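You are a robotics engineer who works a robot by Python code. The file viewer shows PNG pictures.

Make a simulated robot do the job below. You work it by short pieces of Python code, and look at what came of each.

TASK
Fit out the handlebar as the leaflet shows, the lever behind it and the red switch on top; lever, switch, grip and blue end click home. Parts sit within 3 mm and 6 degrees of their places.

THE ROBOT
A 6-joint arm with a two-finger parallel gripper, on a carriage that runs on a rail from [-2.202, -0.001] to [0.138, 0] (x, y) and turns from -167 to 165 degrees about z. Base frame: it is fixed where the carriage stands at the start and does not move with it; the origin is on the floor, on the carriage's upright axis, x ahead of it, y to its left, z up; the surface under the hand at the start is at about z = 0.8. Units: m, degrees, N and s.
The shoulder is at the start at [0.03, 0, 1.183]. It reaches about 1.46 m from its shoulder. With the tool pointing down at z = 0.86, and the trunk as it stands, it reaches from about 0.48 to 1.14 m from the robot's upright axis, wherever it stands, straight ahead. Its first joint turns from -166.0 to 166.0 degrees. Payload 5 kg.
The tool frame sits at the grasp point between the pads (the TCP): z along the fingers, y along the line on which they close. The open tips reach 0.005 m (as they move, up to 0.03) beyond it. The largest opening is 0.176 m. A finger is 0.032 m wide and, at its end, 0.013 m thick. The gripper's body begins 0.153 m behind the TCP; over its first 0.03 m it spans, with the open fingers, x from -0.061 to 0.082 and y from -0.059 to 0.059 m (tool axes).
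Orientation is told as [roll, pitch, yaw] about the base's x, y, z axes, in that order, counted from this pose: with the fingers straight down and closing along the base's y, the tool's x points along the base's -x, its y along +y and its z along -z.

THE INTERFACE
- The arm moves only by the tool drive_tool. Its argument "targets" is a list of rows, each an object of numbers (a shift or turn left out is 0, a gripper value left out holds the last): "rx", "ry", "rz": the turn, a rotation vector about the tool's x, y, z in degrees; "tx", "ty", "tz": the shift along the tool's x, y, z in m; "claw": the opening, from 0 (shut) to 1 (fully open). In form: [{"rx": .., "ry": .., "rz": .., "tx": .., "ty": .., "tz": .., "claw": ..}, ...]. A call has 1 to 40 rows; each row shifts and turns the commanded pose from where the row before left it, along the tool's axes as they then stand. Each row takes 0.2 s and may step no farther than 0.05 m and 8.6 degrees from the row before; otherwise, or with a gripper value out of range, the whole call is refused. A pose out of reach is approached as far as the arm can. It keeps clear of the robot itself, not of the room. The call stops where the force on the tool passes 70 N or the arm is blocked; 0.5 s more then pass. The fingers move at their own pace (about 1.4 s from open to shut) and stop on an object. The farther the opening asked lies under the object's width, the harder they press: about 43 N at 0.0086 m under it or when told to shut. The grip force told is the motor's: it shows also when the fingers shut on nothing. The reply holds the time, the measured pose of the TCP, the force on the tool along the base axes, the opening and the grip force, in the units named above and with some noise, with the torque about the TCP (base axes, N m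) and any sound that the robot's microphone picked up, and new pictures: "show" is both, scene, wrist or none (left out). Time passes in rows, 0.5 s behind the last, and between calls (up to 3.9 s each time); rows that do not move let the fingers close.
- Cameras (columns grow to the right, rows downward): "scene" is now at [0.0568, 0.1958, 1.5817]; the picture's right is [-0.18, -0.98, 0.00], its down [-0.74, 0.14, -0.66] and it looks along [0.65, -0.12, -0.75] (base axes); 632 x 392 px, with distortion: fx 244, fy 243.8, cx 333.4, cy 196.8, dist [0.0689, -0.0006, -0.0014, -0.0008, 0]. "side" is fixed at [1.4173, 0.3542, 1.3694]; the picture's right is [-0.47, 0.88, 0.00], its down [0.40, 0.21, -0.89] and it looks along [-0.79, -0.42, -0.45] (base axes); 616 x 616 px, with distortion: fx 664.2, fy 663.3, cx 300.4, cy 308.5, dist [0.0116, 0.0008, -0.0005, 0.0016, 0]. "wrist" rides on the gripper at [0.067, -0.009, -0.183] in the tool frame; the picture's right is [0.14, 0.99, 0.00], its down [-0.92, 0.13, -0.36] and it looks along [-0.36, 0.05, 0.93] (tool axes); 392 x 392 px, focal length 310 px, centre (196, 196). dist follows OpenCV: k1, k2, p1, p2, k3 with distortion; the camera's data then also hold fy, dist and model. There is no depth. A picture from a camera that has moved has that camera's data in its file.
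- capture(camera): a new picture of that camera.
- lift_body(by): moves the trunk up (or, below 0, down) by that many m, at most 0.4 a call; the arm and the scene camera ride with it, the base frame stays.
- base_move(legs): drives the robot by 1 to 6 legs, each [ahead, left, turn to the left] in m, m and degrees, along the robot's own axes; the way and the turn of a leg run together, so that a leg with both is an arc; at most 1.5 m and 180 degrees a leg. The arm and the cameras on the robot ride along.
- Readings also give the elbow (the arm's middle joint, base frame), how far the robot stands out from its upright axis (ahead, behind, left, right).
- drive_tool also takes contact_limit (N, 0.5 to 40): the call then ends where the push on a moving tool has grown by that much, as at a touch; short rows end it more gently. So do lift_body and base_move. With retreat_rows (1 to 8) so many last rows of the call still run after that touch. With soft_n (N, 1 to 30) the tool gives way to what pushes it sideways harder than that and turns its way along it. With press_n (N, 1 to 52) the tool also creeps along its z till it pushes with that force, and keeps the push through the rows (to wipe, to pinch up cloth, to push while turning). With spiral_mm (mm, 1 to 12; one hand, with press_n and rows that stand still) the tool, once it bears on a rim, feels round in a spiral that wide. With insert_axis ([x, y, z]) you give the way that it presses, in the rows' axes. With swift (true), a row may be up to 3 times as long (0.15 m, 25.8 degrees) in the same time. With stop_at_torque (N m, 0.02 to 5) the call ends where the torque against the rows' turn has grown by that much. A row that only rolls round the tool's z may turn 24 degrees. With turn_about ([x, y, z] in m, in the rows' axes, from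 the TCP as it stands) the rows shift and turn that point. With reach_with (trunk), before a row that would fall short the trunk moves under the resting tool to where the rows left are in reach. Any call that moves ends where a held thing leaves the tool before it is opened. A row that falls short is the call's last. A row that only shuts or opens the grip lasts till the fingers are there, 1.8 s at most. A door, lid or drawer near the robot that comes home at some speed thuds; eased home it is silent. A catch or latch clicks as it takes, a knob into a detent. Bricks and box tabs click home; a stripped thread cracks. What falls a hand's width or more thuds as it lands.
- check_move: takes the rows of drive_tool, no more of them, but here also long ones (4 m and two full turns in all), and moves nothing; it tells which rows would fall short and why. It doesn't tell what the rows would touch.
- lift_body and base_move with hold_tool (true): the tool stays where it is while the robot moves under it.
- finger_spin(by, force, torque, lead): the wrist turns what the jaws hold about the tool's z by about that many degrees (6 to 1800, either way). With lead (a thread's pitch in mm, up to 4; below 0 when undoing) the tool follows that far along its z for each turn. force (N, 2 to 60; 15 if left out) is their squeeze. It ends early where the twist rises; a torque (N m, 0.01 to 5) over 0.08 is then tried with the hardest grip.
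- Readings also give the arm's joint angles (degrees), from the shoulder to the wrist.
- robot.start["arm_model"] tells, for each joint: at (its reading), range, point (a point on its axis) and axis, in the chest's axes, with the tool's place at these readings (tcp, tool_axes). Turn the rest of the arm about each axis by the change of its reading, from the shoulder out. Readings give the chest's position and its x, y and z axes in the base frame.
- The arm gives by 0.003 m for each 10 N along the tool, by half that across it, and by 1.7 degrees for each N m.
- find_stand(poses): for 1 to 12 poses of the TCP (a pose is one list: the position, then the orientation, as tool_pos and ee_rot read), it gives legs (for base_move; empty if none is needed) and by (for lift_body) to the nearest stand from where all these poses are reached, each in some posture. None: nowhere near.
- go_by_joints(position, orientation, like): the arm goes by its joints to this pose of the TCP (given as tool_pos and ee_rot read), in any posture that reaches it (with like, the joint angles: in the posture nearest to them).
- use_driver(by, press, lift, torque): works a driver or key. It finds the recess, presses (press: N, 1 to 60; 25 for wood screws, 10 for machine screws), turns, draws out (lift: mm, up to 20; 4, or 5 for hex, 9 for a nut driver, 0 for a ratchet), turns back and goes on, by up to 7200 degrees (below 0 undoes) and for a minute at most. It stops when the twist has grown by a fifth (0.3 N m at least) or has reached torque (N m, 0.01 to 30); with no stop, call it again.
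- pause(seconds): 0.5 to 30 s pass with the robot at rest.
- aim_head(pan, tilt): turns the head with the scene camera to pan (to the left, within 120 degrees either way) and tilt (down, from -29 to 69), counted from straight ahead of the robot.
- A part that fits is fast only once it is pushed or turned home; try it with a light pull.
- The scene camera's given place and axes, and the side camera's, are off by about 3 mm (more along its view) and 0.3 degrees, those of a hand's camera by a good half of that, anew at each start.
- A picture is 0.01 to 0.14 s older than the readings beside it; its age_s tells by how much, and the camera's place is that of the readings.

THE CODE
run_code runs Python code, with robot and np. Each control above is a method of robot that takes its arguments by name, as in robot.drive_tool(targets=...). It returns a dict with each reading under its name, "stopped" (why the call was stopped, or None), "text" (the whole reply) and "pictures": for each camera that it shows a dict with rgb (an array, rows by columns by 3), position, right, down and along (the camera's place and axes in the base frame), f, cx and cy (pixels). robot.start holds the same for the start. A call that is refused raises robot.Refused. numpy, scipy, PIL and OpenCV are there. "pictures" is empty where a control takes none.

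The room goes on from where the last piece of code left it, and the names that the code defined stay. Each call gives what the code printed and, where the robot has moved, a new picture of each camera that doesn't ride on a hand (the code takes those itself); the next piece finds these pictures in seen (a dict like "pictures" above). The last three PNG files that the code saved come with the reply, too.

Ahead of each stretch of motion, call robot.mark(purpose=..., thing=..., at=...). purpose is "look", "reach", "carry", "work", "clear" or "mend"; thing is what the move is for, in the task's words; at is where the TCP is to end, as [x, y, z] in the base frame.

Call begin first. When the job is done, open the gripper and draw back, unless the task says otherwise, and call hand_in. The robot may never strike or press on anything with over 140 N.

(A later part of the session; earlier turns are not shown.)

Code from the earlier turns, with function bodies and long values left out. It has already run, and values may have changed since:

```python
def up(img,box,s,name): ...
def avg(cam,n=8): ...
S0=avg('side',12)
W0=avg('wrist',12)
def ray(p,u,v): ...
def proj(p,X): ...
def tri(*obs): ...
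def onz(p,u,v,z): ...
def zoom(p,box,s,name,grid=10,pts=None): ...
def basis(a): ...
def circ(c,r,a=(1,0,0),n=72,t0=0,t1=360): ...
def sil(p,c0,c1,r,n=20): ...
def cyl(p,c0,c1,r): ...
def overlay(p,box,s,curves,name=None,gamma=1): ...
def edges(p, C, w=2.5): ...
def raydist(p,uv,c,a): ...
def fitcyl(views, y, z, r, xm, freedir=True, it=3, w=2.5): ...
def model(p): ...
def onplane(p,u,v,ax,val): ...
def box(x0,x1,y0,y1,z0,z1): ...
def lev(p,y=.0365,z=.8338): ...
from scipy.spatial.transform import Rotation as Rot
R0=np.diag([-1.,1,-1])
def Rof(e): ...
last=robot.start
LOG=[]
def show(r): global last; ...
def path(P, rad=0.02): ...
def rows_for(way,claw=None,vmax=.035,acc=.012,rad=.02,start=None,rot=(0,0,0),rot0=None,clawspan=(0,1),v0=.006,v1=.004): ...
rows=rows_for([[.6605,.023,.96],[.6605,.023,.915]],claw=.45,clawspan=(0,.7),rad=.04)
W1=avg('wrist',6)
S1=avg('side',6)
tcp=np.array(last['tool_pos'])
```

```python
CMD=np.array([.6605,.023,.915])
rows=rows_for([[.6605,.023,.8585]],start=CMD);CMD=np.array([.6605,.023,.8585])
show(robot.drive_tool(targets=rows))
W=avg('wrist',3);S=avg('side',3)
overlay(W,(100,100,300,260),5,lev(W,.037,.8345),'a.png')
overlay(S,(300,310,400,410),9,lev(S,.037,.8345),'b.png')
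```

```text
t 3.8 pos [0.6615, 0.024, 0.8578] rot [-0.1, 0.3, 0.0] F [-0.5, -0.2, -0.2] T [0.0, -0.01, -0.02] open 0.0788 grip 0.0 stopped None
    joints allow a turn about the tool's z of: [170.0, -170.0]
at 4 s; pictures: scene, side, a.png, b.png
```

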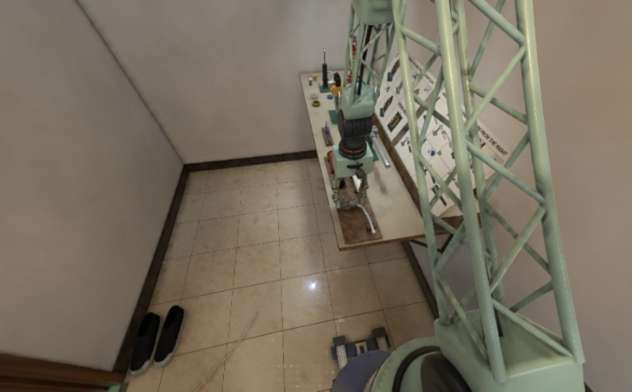

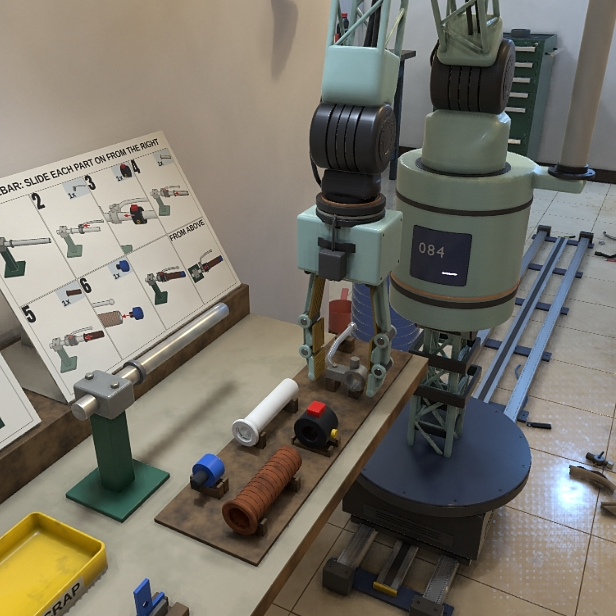

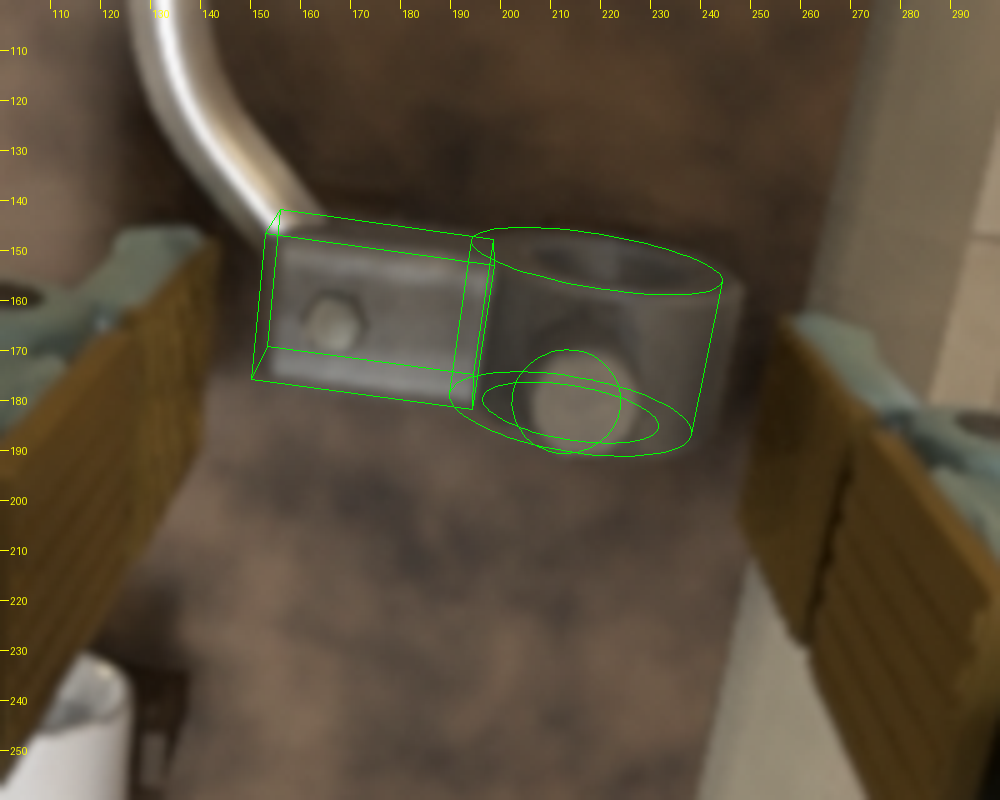

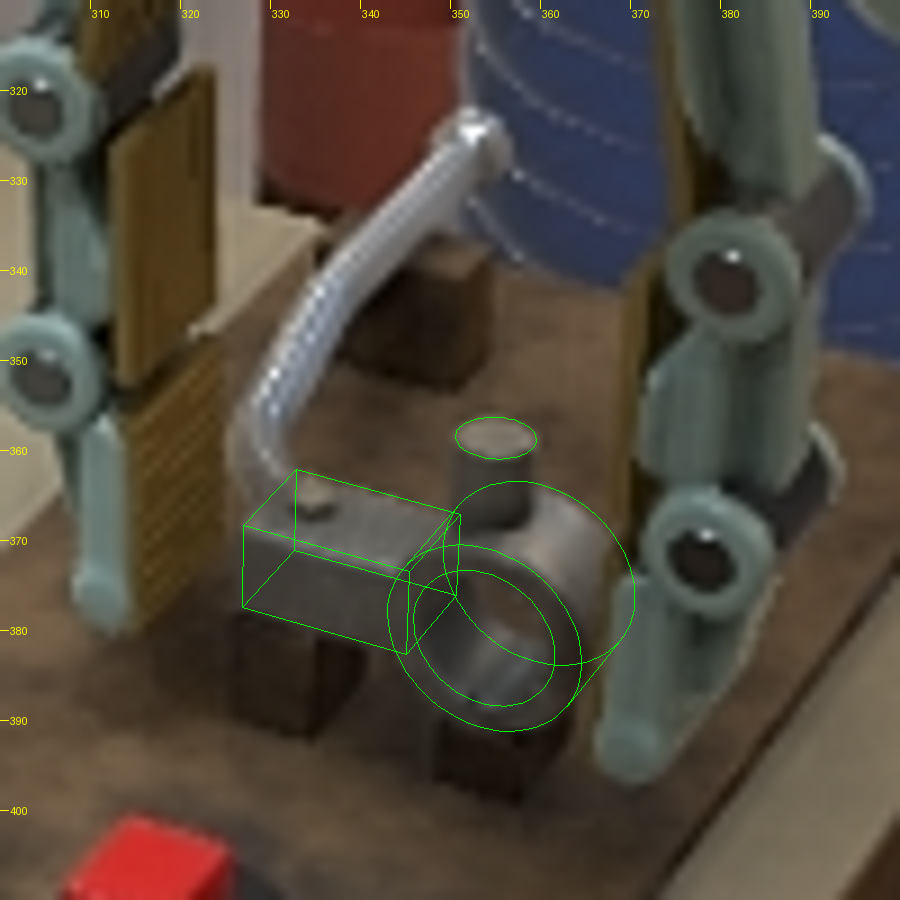

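```python
W2,S2=W,S
tcp=np.array(last['tool_pos'])
print(last['text'])
for i in range(3):
    p=robot.capture(camera='wrist');print(p['pictures']['wrist']['position'],p['pictures']['wrist']['along'],p['taken'],p['text'])
def pads(r,op=None,ext=.030):
    t=np.array(r['tool_pos']);R=Rof(r['ee_rot']);h=(op or r['opening'])/2;C=[]
    for s in(1,-1):
        C.append(t+np.array([[-.0155,s*h,ext],[.0155,s*h,ext],[.0155,s*h,ext-.045],[-.0155,s*h,ext-.045],[-.0155,s*h,ext]])@R.T)
    return C
overlay(S2,(295,310,400,410),10,pads(last),'a.png',.7)
overlay(S1,(295,275,400,375),10,pads(LOG[0]),'b.png',.7)
overlay(W2,(100,120,300,260),6,pads(last),'c.png',.7)
```

```text
time: 3.8
tool_pos: [0.6615, 0.024, 0.8578]
ee_rot: [-0.1, 0.3, 0.0]
contact_force: [-0.5, -0.2, -0.2]
wrist_torque: [0.0, -0.01, -0.02]
opening: 0.0788
grip_force: 0.0
joint angles: [-2.1, 42.2, 0.0, 123.1, -0.3, 15.1, 2.4]
elbow: [0.502, 0.0184, 1.6346]
joints allow a turn about the tool's z of: [170.0, -170.0]
trunk travel left (down, up): [-0.15, 0.2]
robot x, y, heading: [-0.0012, -0.0011, 0.2]
stands out: [0.722, 2.432, 0.346, 0.247]
chest position: [-0.0004, 0.0005, 1.1823]
chest axes: [[1.0, 0.0, 0.0002], [0.0, 1.0, 0.0], [-0.0002, 0.0, 1.0]]
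head pan, tilt: [-10.5, 48.8]
[0.594  0.0149 1.0415] [ 0.3545  0.0493 -0.9338]  taken
[0.594  0.0149 1.0415] [ 0.3545  0.0493 -0.9338]  taken
[0.594  0.0149 1.0415] [ 0.3545  0.0493 -0.9338]  taken
at 4 s; pictures: a.png, b.png, c.png
```

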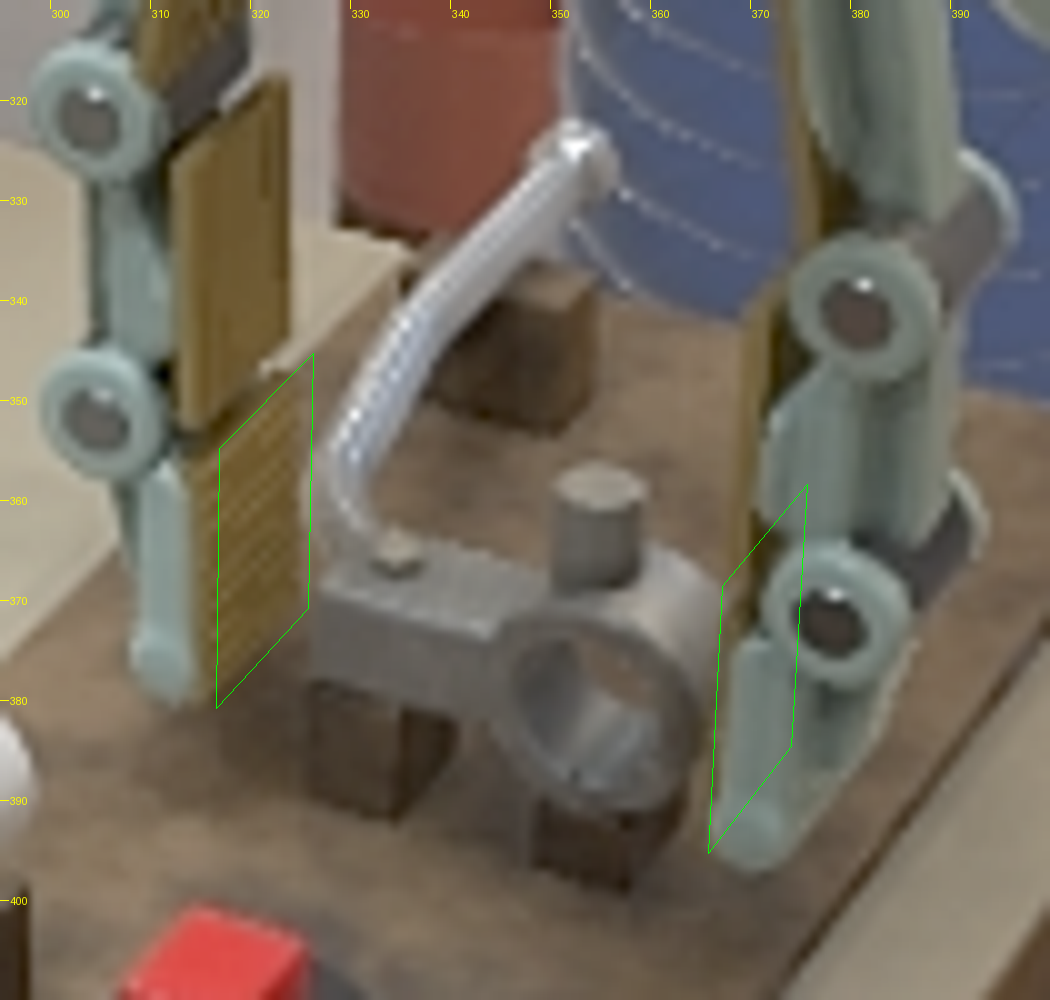

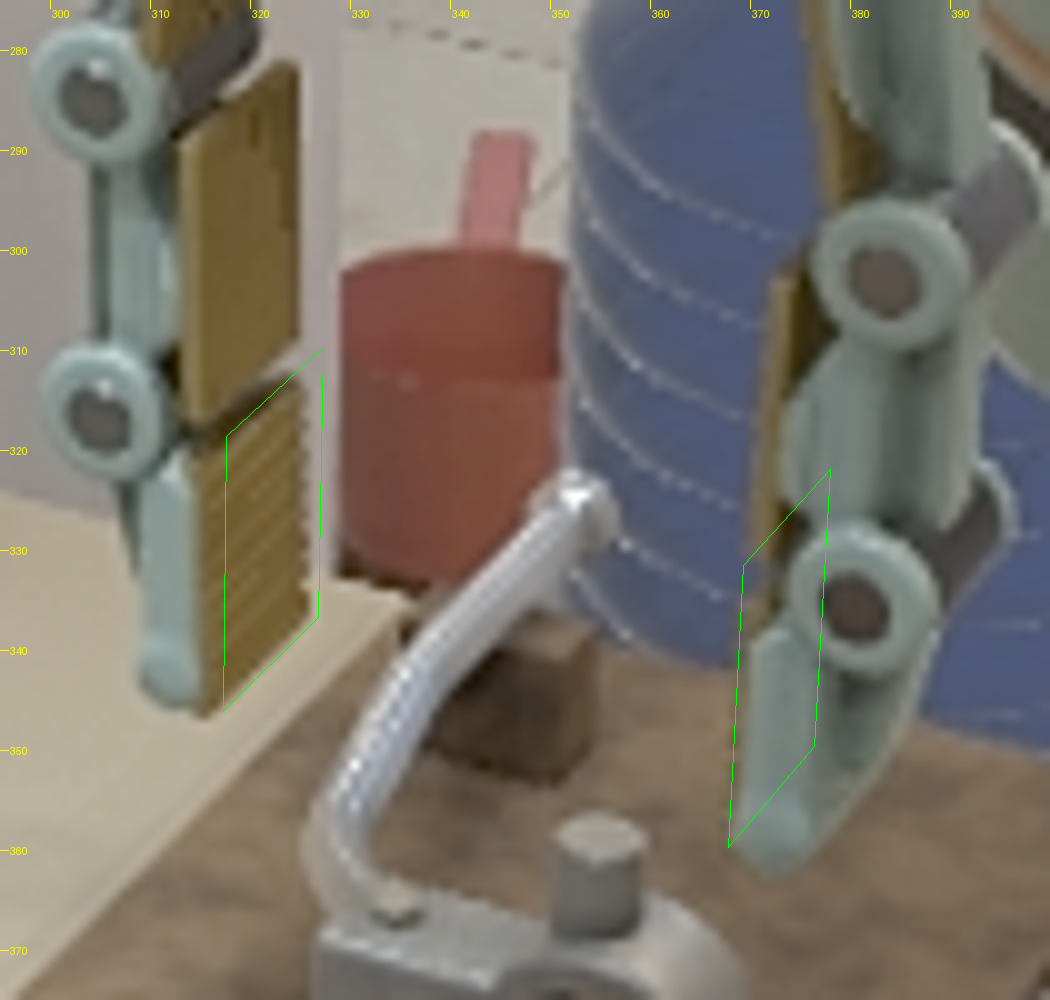

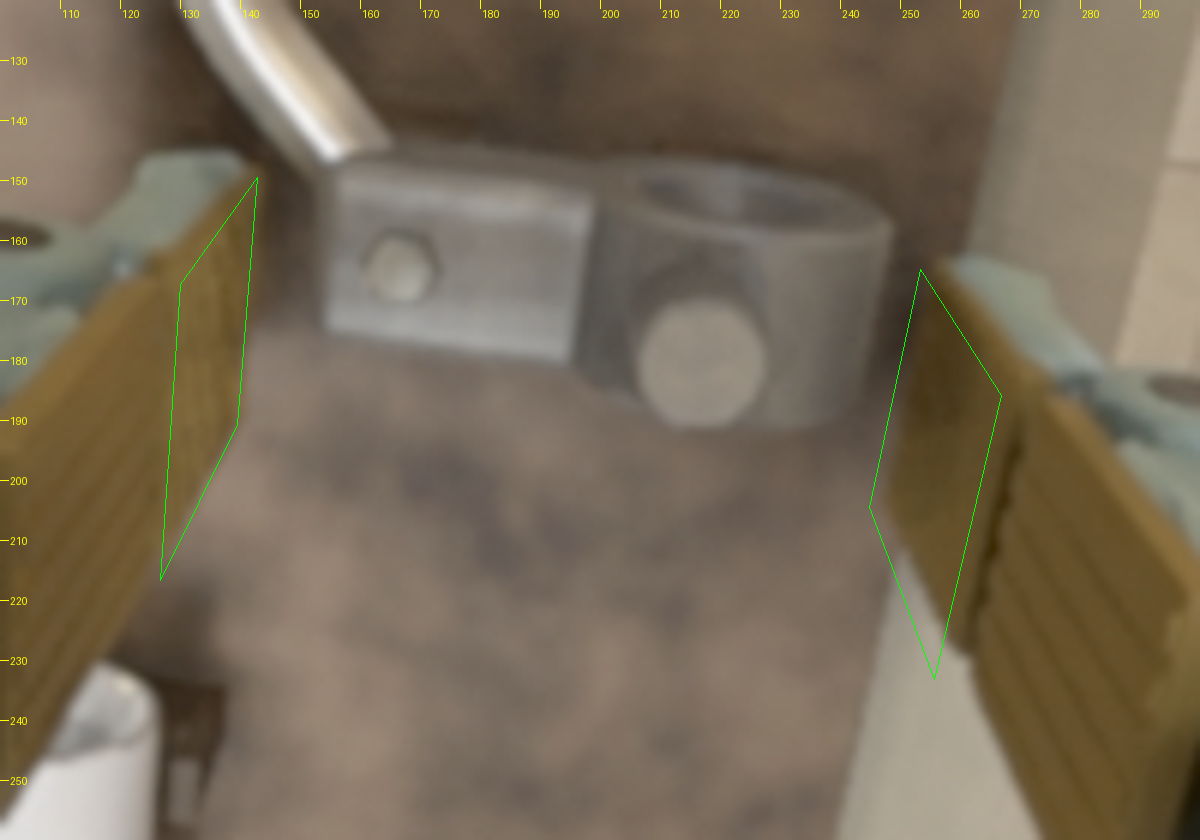

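```python
show(robot.drive_tool(targets=[{'claw':.28}]))
W3=avg('wrist',6);S3=avg('side',6)
overlay(W3,(100,0,300,220),5,[],'a.png',.7)
overlay(S3,(300,310,400,410),9,[],'b.png',.7)
```

```text
t 4.5 pos [0.6615, 0.0241, 0.8578] rot [0.0, 0.0, 0.1] F [0.3, 0.8, 1.5] T [0.03, -0.04, 0.01] open 0.0631 grip 42.2 stopped None
    mean force: [-0.06, 0.43, 0.38] | joints allow a turn about the tool's z of: [170.0, -170.0]
at 5 s; pictures: scene, side, a.png, b.png
```

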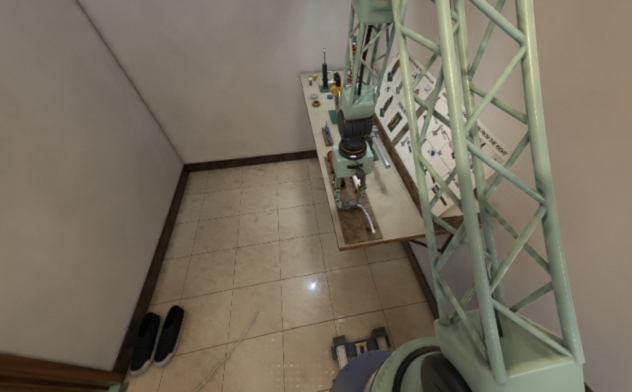

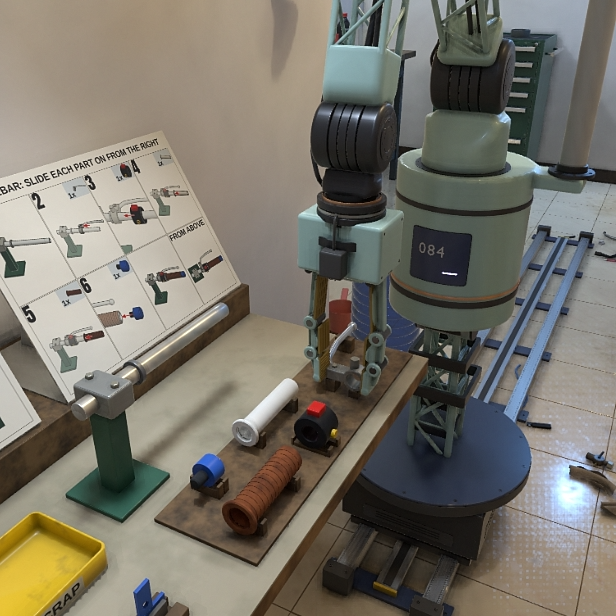

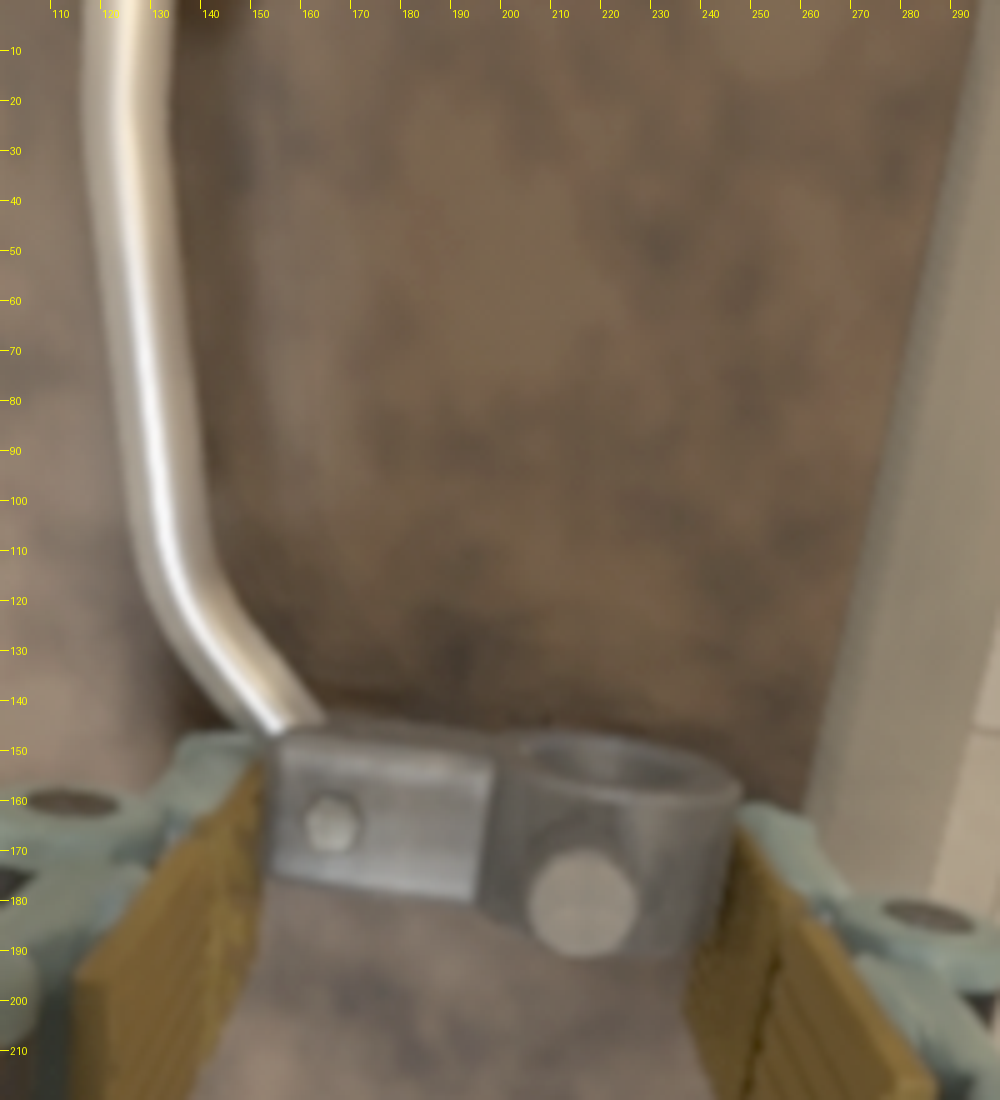

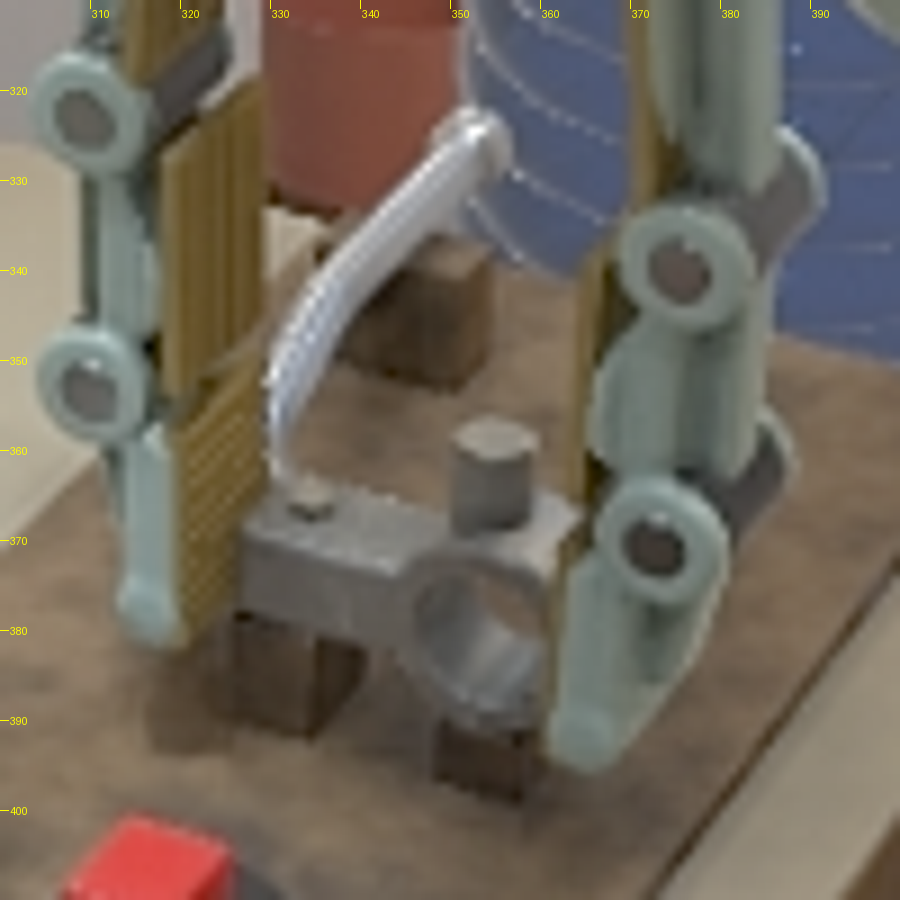

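```python
def go(way,claw=None,extra=None,**k):
    global CMD
    kw={a:k.pop(a) for a in list(k) if a in('contact_limit','soft_n','retreat_rows')}
    rows=rows_for(way,claw=claw,start=CMD,**k)
    r=show(robot.drive_tool(targets=rows+(extra or []),**kw));CMD=np.array(way[-1],float);return r
robot.mark(purpose='carry',thing='lever',at=[.910,-.1565,.9605])
go([[.6605,.023,.92],[.665,-.1565,.9605],[.712,-.1565,.9605]],rad=[.035,.04])
W4=avg('wrist',6);S4=avg('side',6)
def shift(C,d): return [c+np.array(d) for c in C]
d=np.array([.0515,-.1795,.102])
def barm(p,y=-.1425,z=.9365): return cyl(p,[.724,y,z],[.91,y,z],.011)
overlay(W4,(110,100,290,340),5,[],'a.png',.7)
overlay(S4,(180,265,270,345),12,[],'b.png',.7)
```

```text
t 7.2 pos [0.7129, -0.1551, 0.9587] rot [-0.1, 0.0, 0.2] F [-1.1, -0.3, -1.4] T [-0.02, -0.08, 0.0] open 0.0631 grip 42.2 stopped None
    joints allow a turn about the tool's z of: [180.0, -160.0]
at 7 s; pictures: scene, side, a.png, b.png
```

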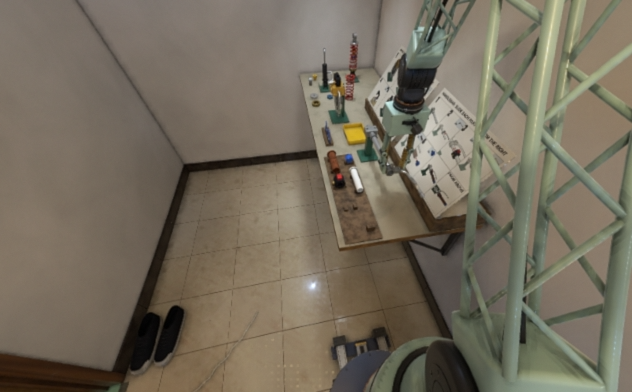

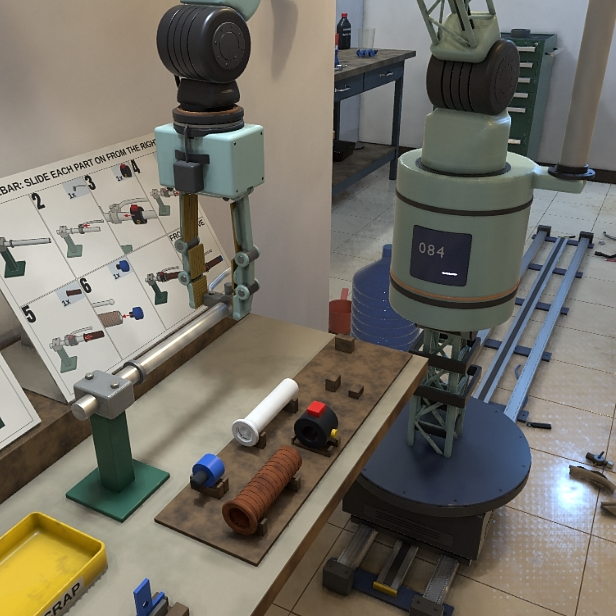

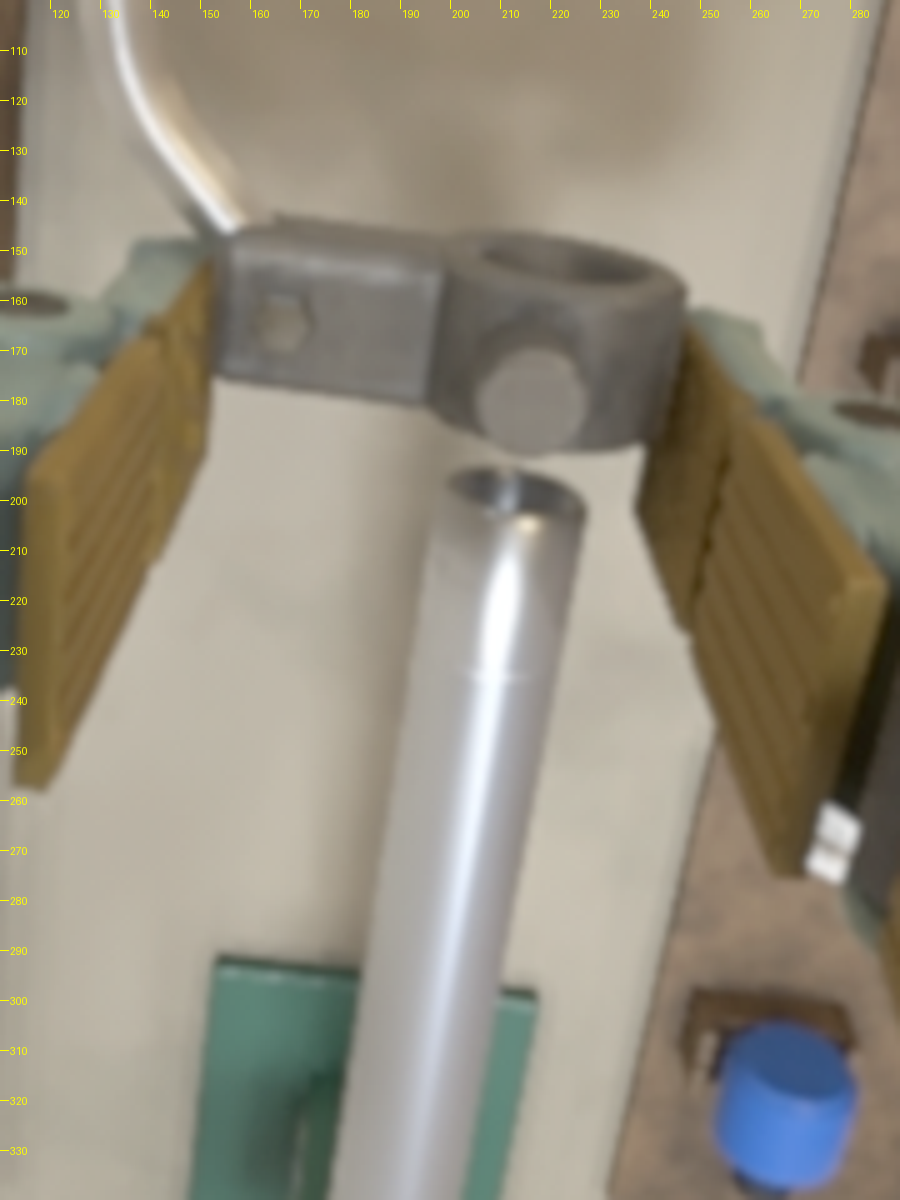

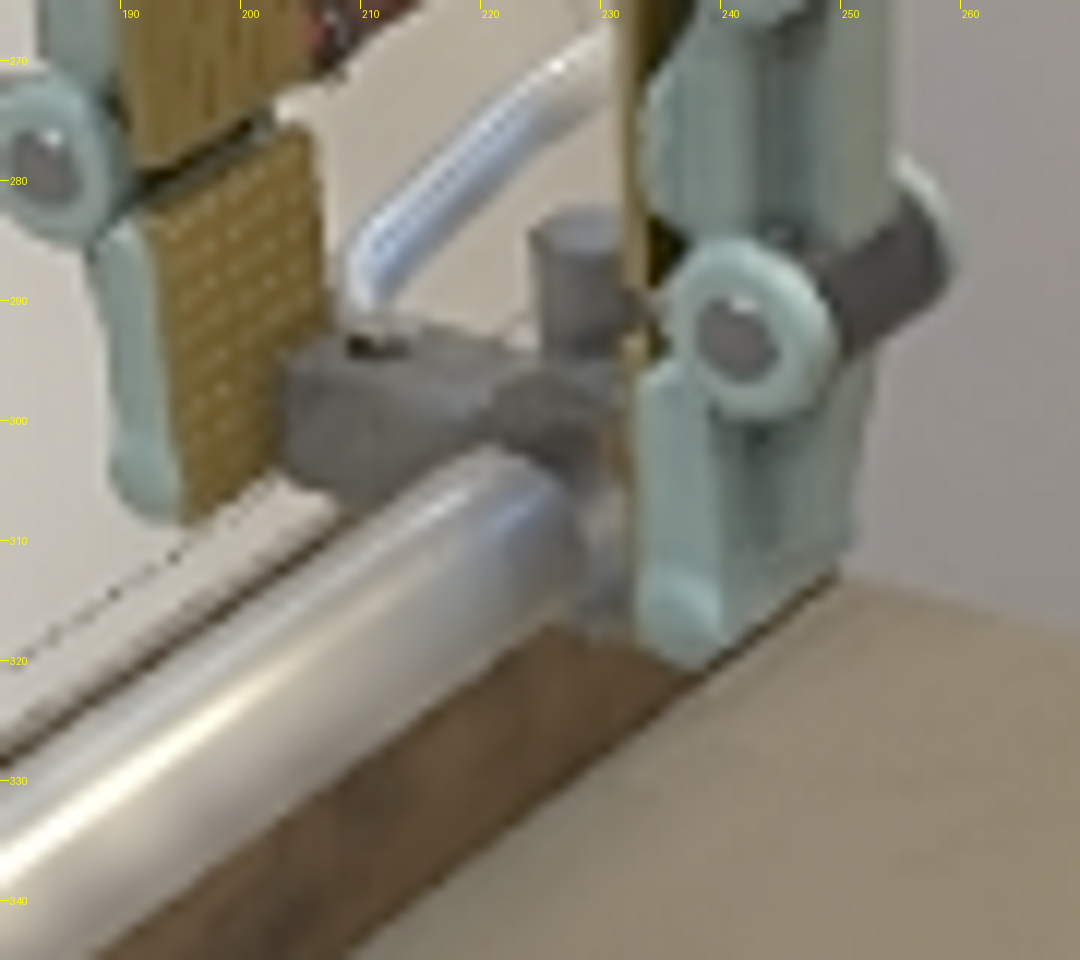

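```python
AX=dict(right=np.array(W0['right']),down=np.array(W0['down']),along=np.array(W0['along']))
def wcam(W,tcp):
    p=dict(W);p.update(AX);p['position']=np.array(tcp)+[-.067,-.0093,.183];return p
Wc=wcam(W4,CMD);print(W4['position'],Wc['position'],W4['along'],W4['right'])
W3c=wcam(W3,[.6605,.023,.8585])
print('at grasp knob',tri((S3,355,359),(W3c,216.6,180.5)),tri((S3,334.6,365),(W3c,166.4,164.8)))
print('now knob',tri((S4,228.3,284.3),(Wc,216.2,180.3)),tri((S4,211.6,292.6),(Wc,166.3,165)))
print('bar',fitcyl([(S0,.735,.90,(0,1)),(Wc,.735,.80,(0,1))],-.1425,.9365,.011,.73,freedir=False,w=2))
print('bar free',fitcyl([(S0,.735,.90,(0,1)),(Wc,.735,.80,(0,1))],-.1425,.9365,.011,.73,freedir=True,w=2))
C=lambda p:shift(lev(p,.037,.8345)[:2]+lev(p,.037,.8345)[4:],d)+barm(p)
overlay(Wc,(140,130,260,250),9,C(Wc),'a.png',.8)
overlay(S4,(195,275,250,325),18,C(S4),'b.png',.7)
```

```text
[ 0.6459 -0.1645  1.1428] [ 0.645  -0.1658  1.1435] [ 0.3593  0.0482 -0.932 ] [-0.1393  0.9903 -0.0025]
at grasp knob (array([0.6499, 0.0335, 0.8653]), [array([ 0.3, -0. ]), array([-0.7,  0.2])]) (array([0.6501, 0.0013, 0.8457]), [array([0.3, 0. ]), array([-0.9,  0.2])])
now knob (array([ 0.7017, -0.1464,  0.9669]), [array([ 0.4, -0. ]), array([-1. ,  0.4])]) (array([ 0.7018, -0.1777,  0.9467]), [array([-0.1, -0. ]), array([ 0., -0.])])
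bar (array([-0.1426,  0.9377,  0.011 ,  0.    , -0.    ]), array([-0.  ,  0.03,  0.01, -0.  ]), array([0.09, 0.14, 0.1 , 0.08]))
bar free (array([-0.1427,  0.9378,  0.011 ,  0.0029,  0.0003]), array([ 0.  ,  0.  , -0.  ,  0.01]), array([0.09, 0.08, 0.09, 0.06]))
at 7 s; pictures: a.png, b.png
```

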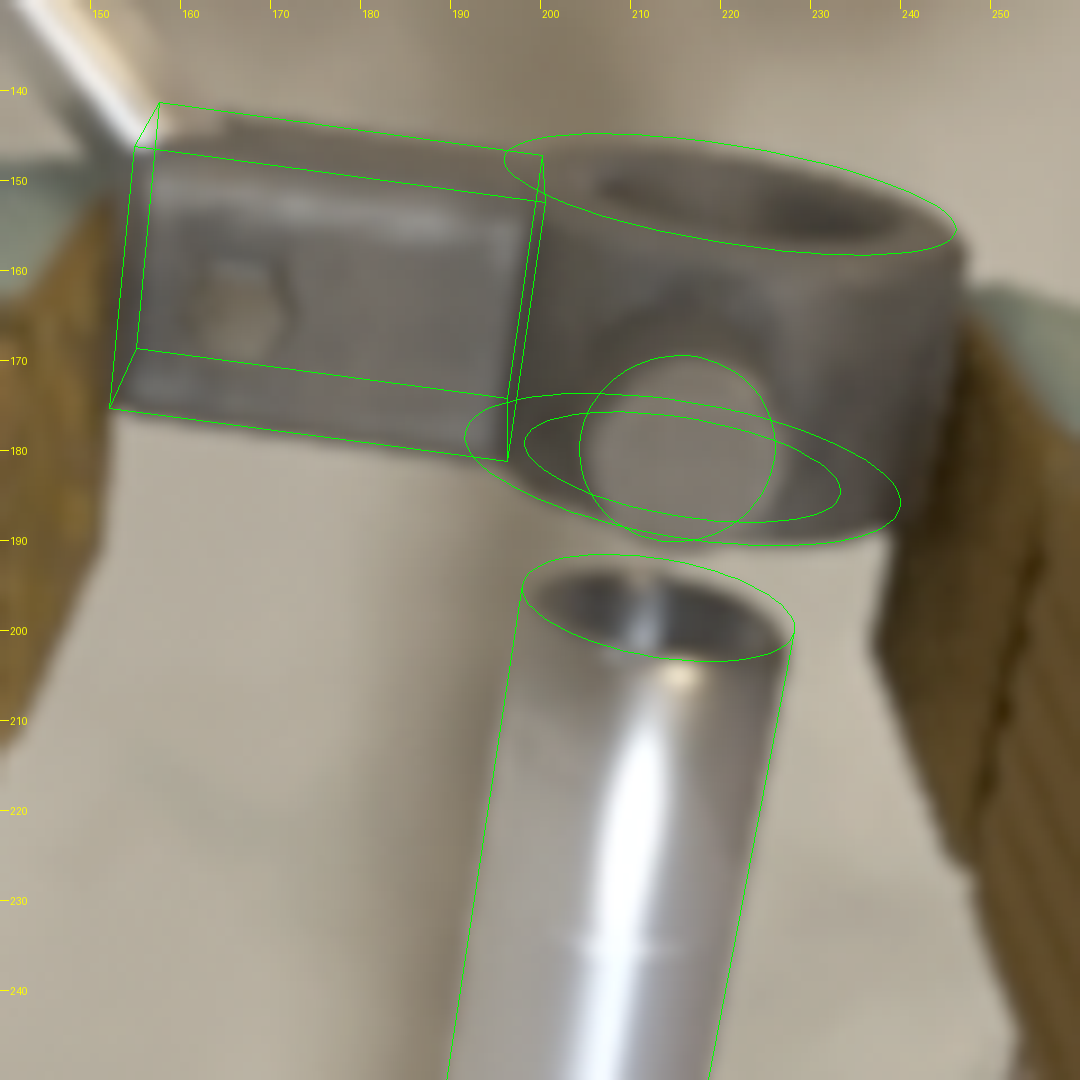

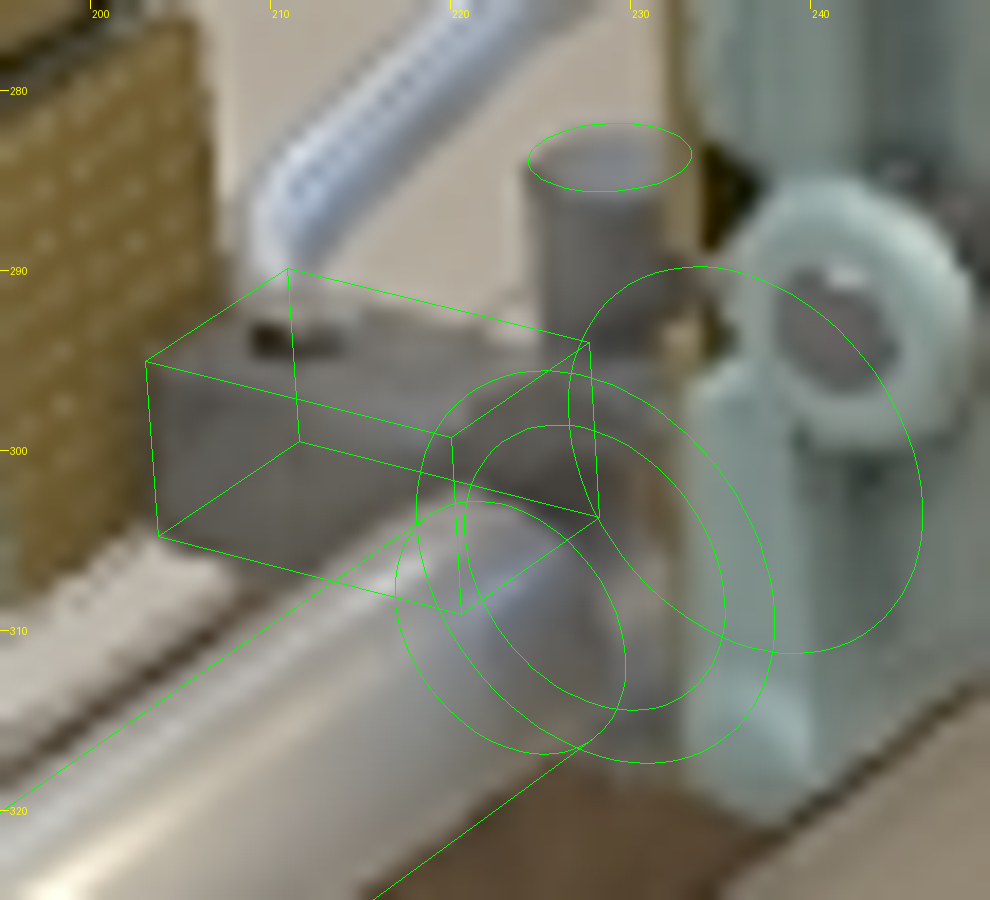

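```python
robot.mark(purpose='work',thing='lever',at=[.910,-.1569,.962])
go([[.717,-.1569,.962],[.750,-.1569,.962]],rad=.002,vmax=.005,contact_limit=8,extra=[{},{},{}][:0])
W5=avg('wrist',3);S5=avg('side',3)
overlay(W5,(140,100,280,260),6,[],'a.png',.8)
overlay(S5,(165,275,255,355),10,[],'b.png',.7)
```

```text
t 9.1 pos [0.7504, -0.1569, 0.9625] rot [-0.1, 0.2, 0.0] F [-0.3, 0.6, -1.3] T [-0.02, 0.0, 0.01] open 0.0631 grip 42.9 stopped None
    joints allow a turn about the tool's z of: [180.0, -160.0]
at 9 s; pictures: scene, side, a.png, b.png
```

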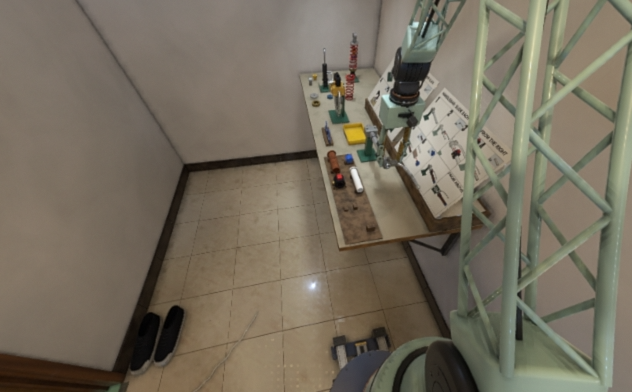

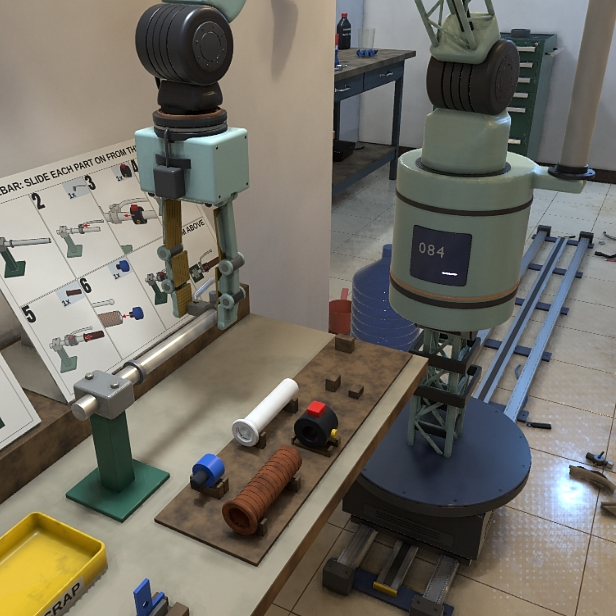

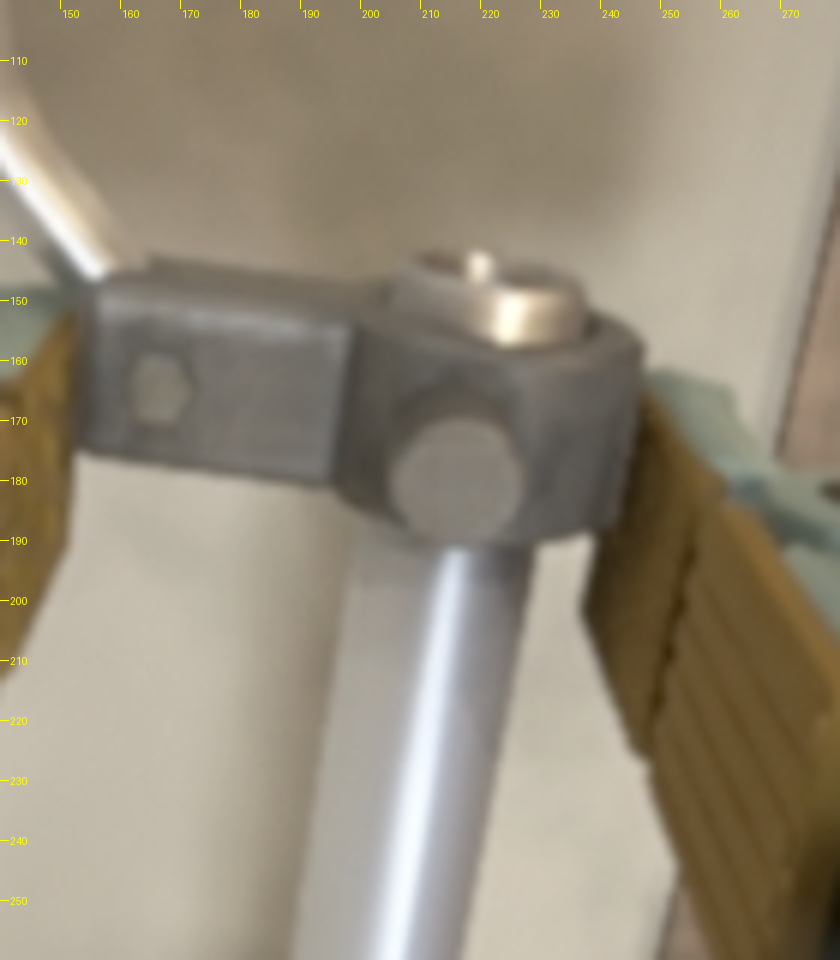

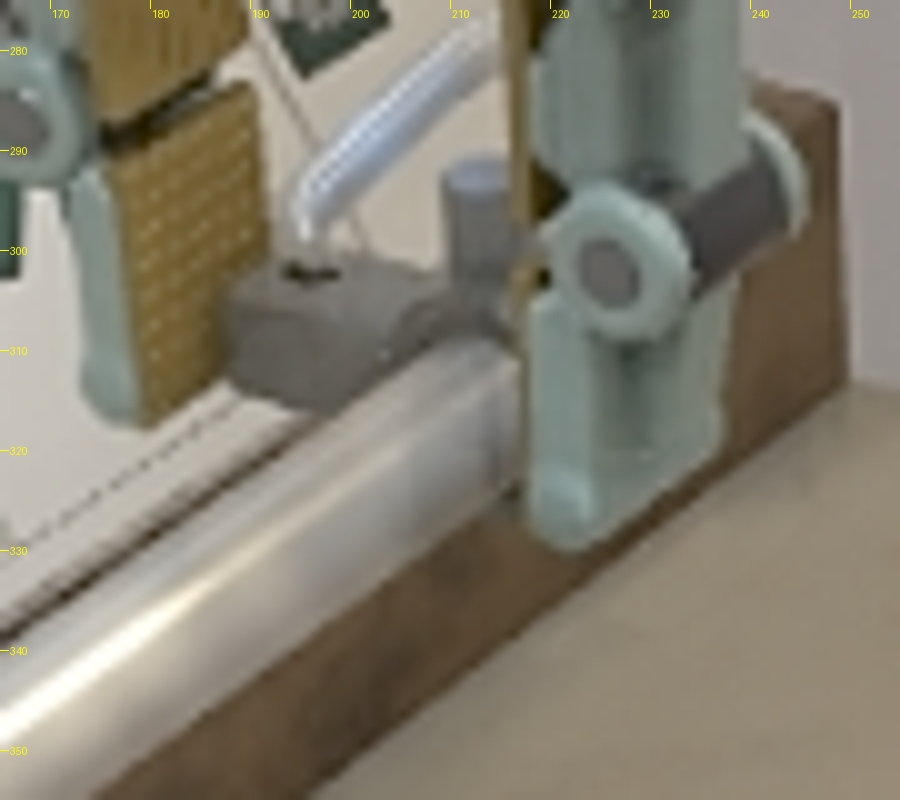

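```python
r=go([[.895,-.1567,.962]],vmax=.016,acc=.005)
if r['stopped'] is None and np.linalg.norm(r['contact_force'])<10:
    r=go([[.918,-.1567,.962]],vmax=.002,v0=.002,v1=.002,contact_limit=25)
W6=avg('wrist',3);S6=avg('side',3)
overlay(W6,(120,100,280,290),6,[],'a.png',.8)
overlay(S6,(80,310,190,410),10,[],'b.png',.7)
```

```text
t 11.6 pos [0.8951, -0.1562, 0.9624] rot [-0.2, 0.2, 0.0] F [-0.7, -1.6, -3.1] T [-0.02, 0.02, 0.05] open 0.0631 grip 42.8 stopped None
    joints allow a turn about the tool's z of: [180.0, -160.0]
t 14.3 pos [0.9108, -0.1582, 0.9626] rot [-0.1, 0.8, 0.3] F [-22.2, -2.2, -0.3] T [-0.05, 0.37, 0.1] open 0.0631 grip 42.5 stopped None
    joints allow a turn about the tool's z of: [180.0, -160.0] | heard: snap
at 14 s; pictures: scene, side, a.png, b.png
```

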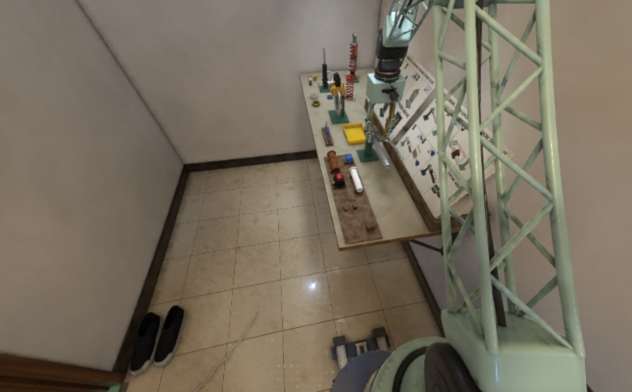

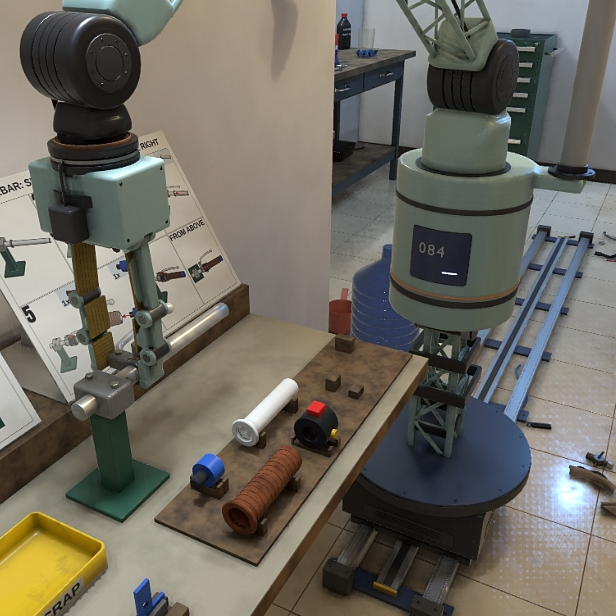

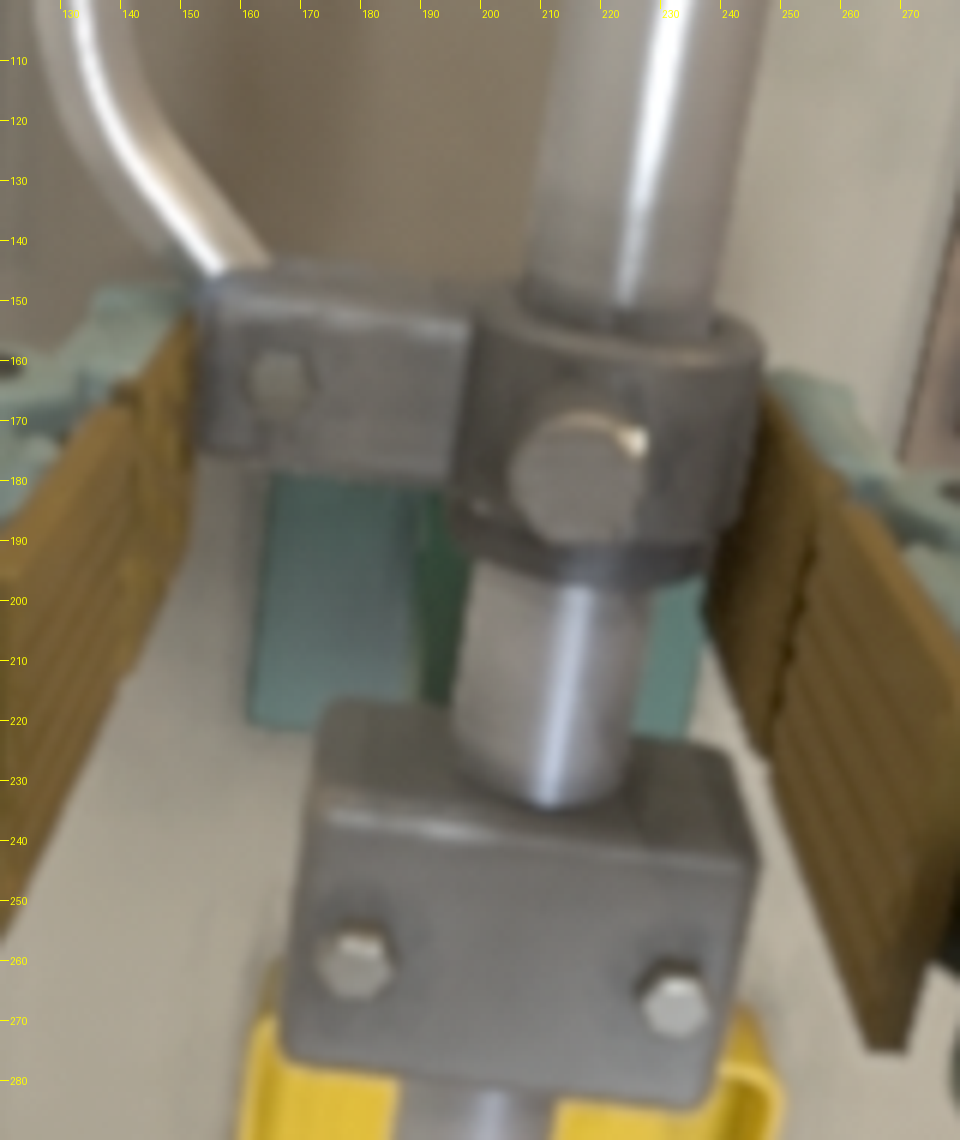

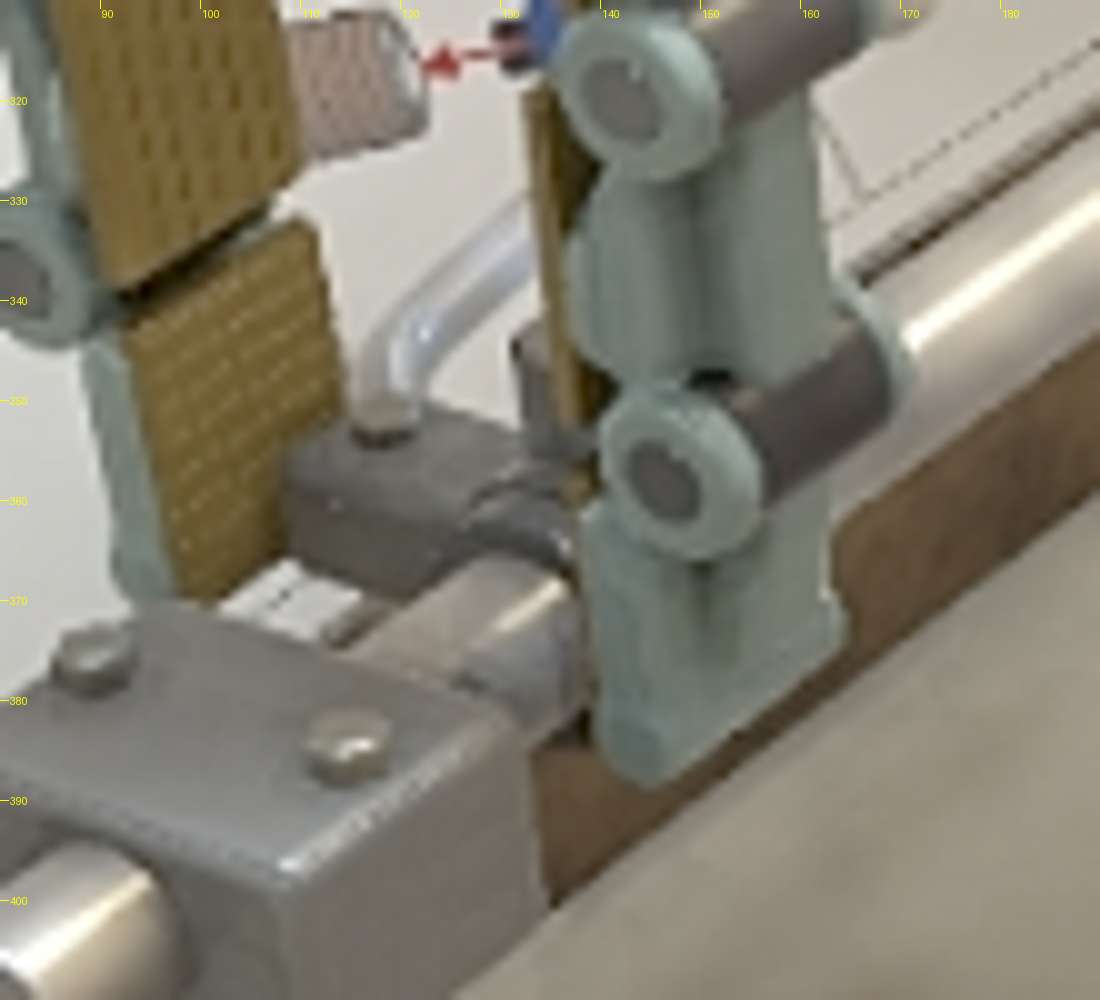

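```python
r=show(robot.drive_tool(targets=[{'tx':.003},{},{}]))
```

```text
t 15.0 pos [0.9109, -0.1582, 0.9626] rot [-0.2, 1.0, 0.2] F [-12.4, -2.4, -1.2] T [0.02, 0.42, 0.07] open 0.0631 grip 42.8 stopped None
    mean force: [-13.4, -2.18, -1.72] | joints allow a turn about the tool's z of: [180.0, -160.0]
at 15 s; pictures: scene, side
```

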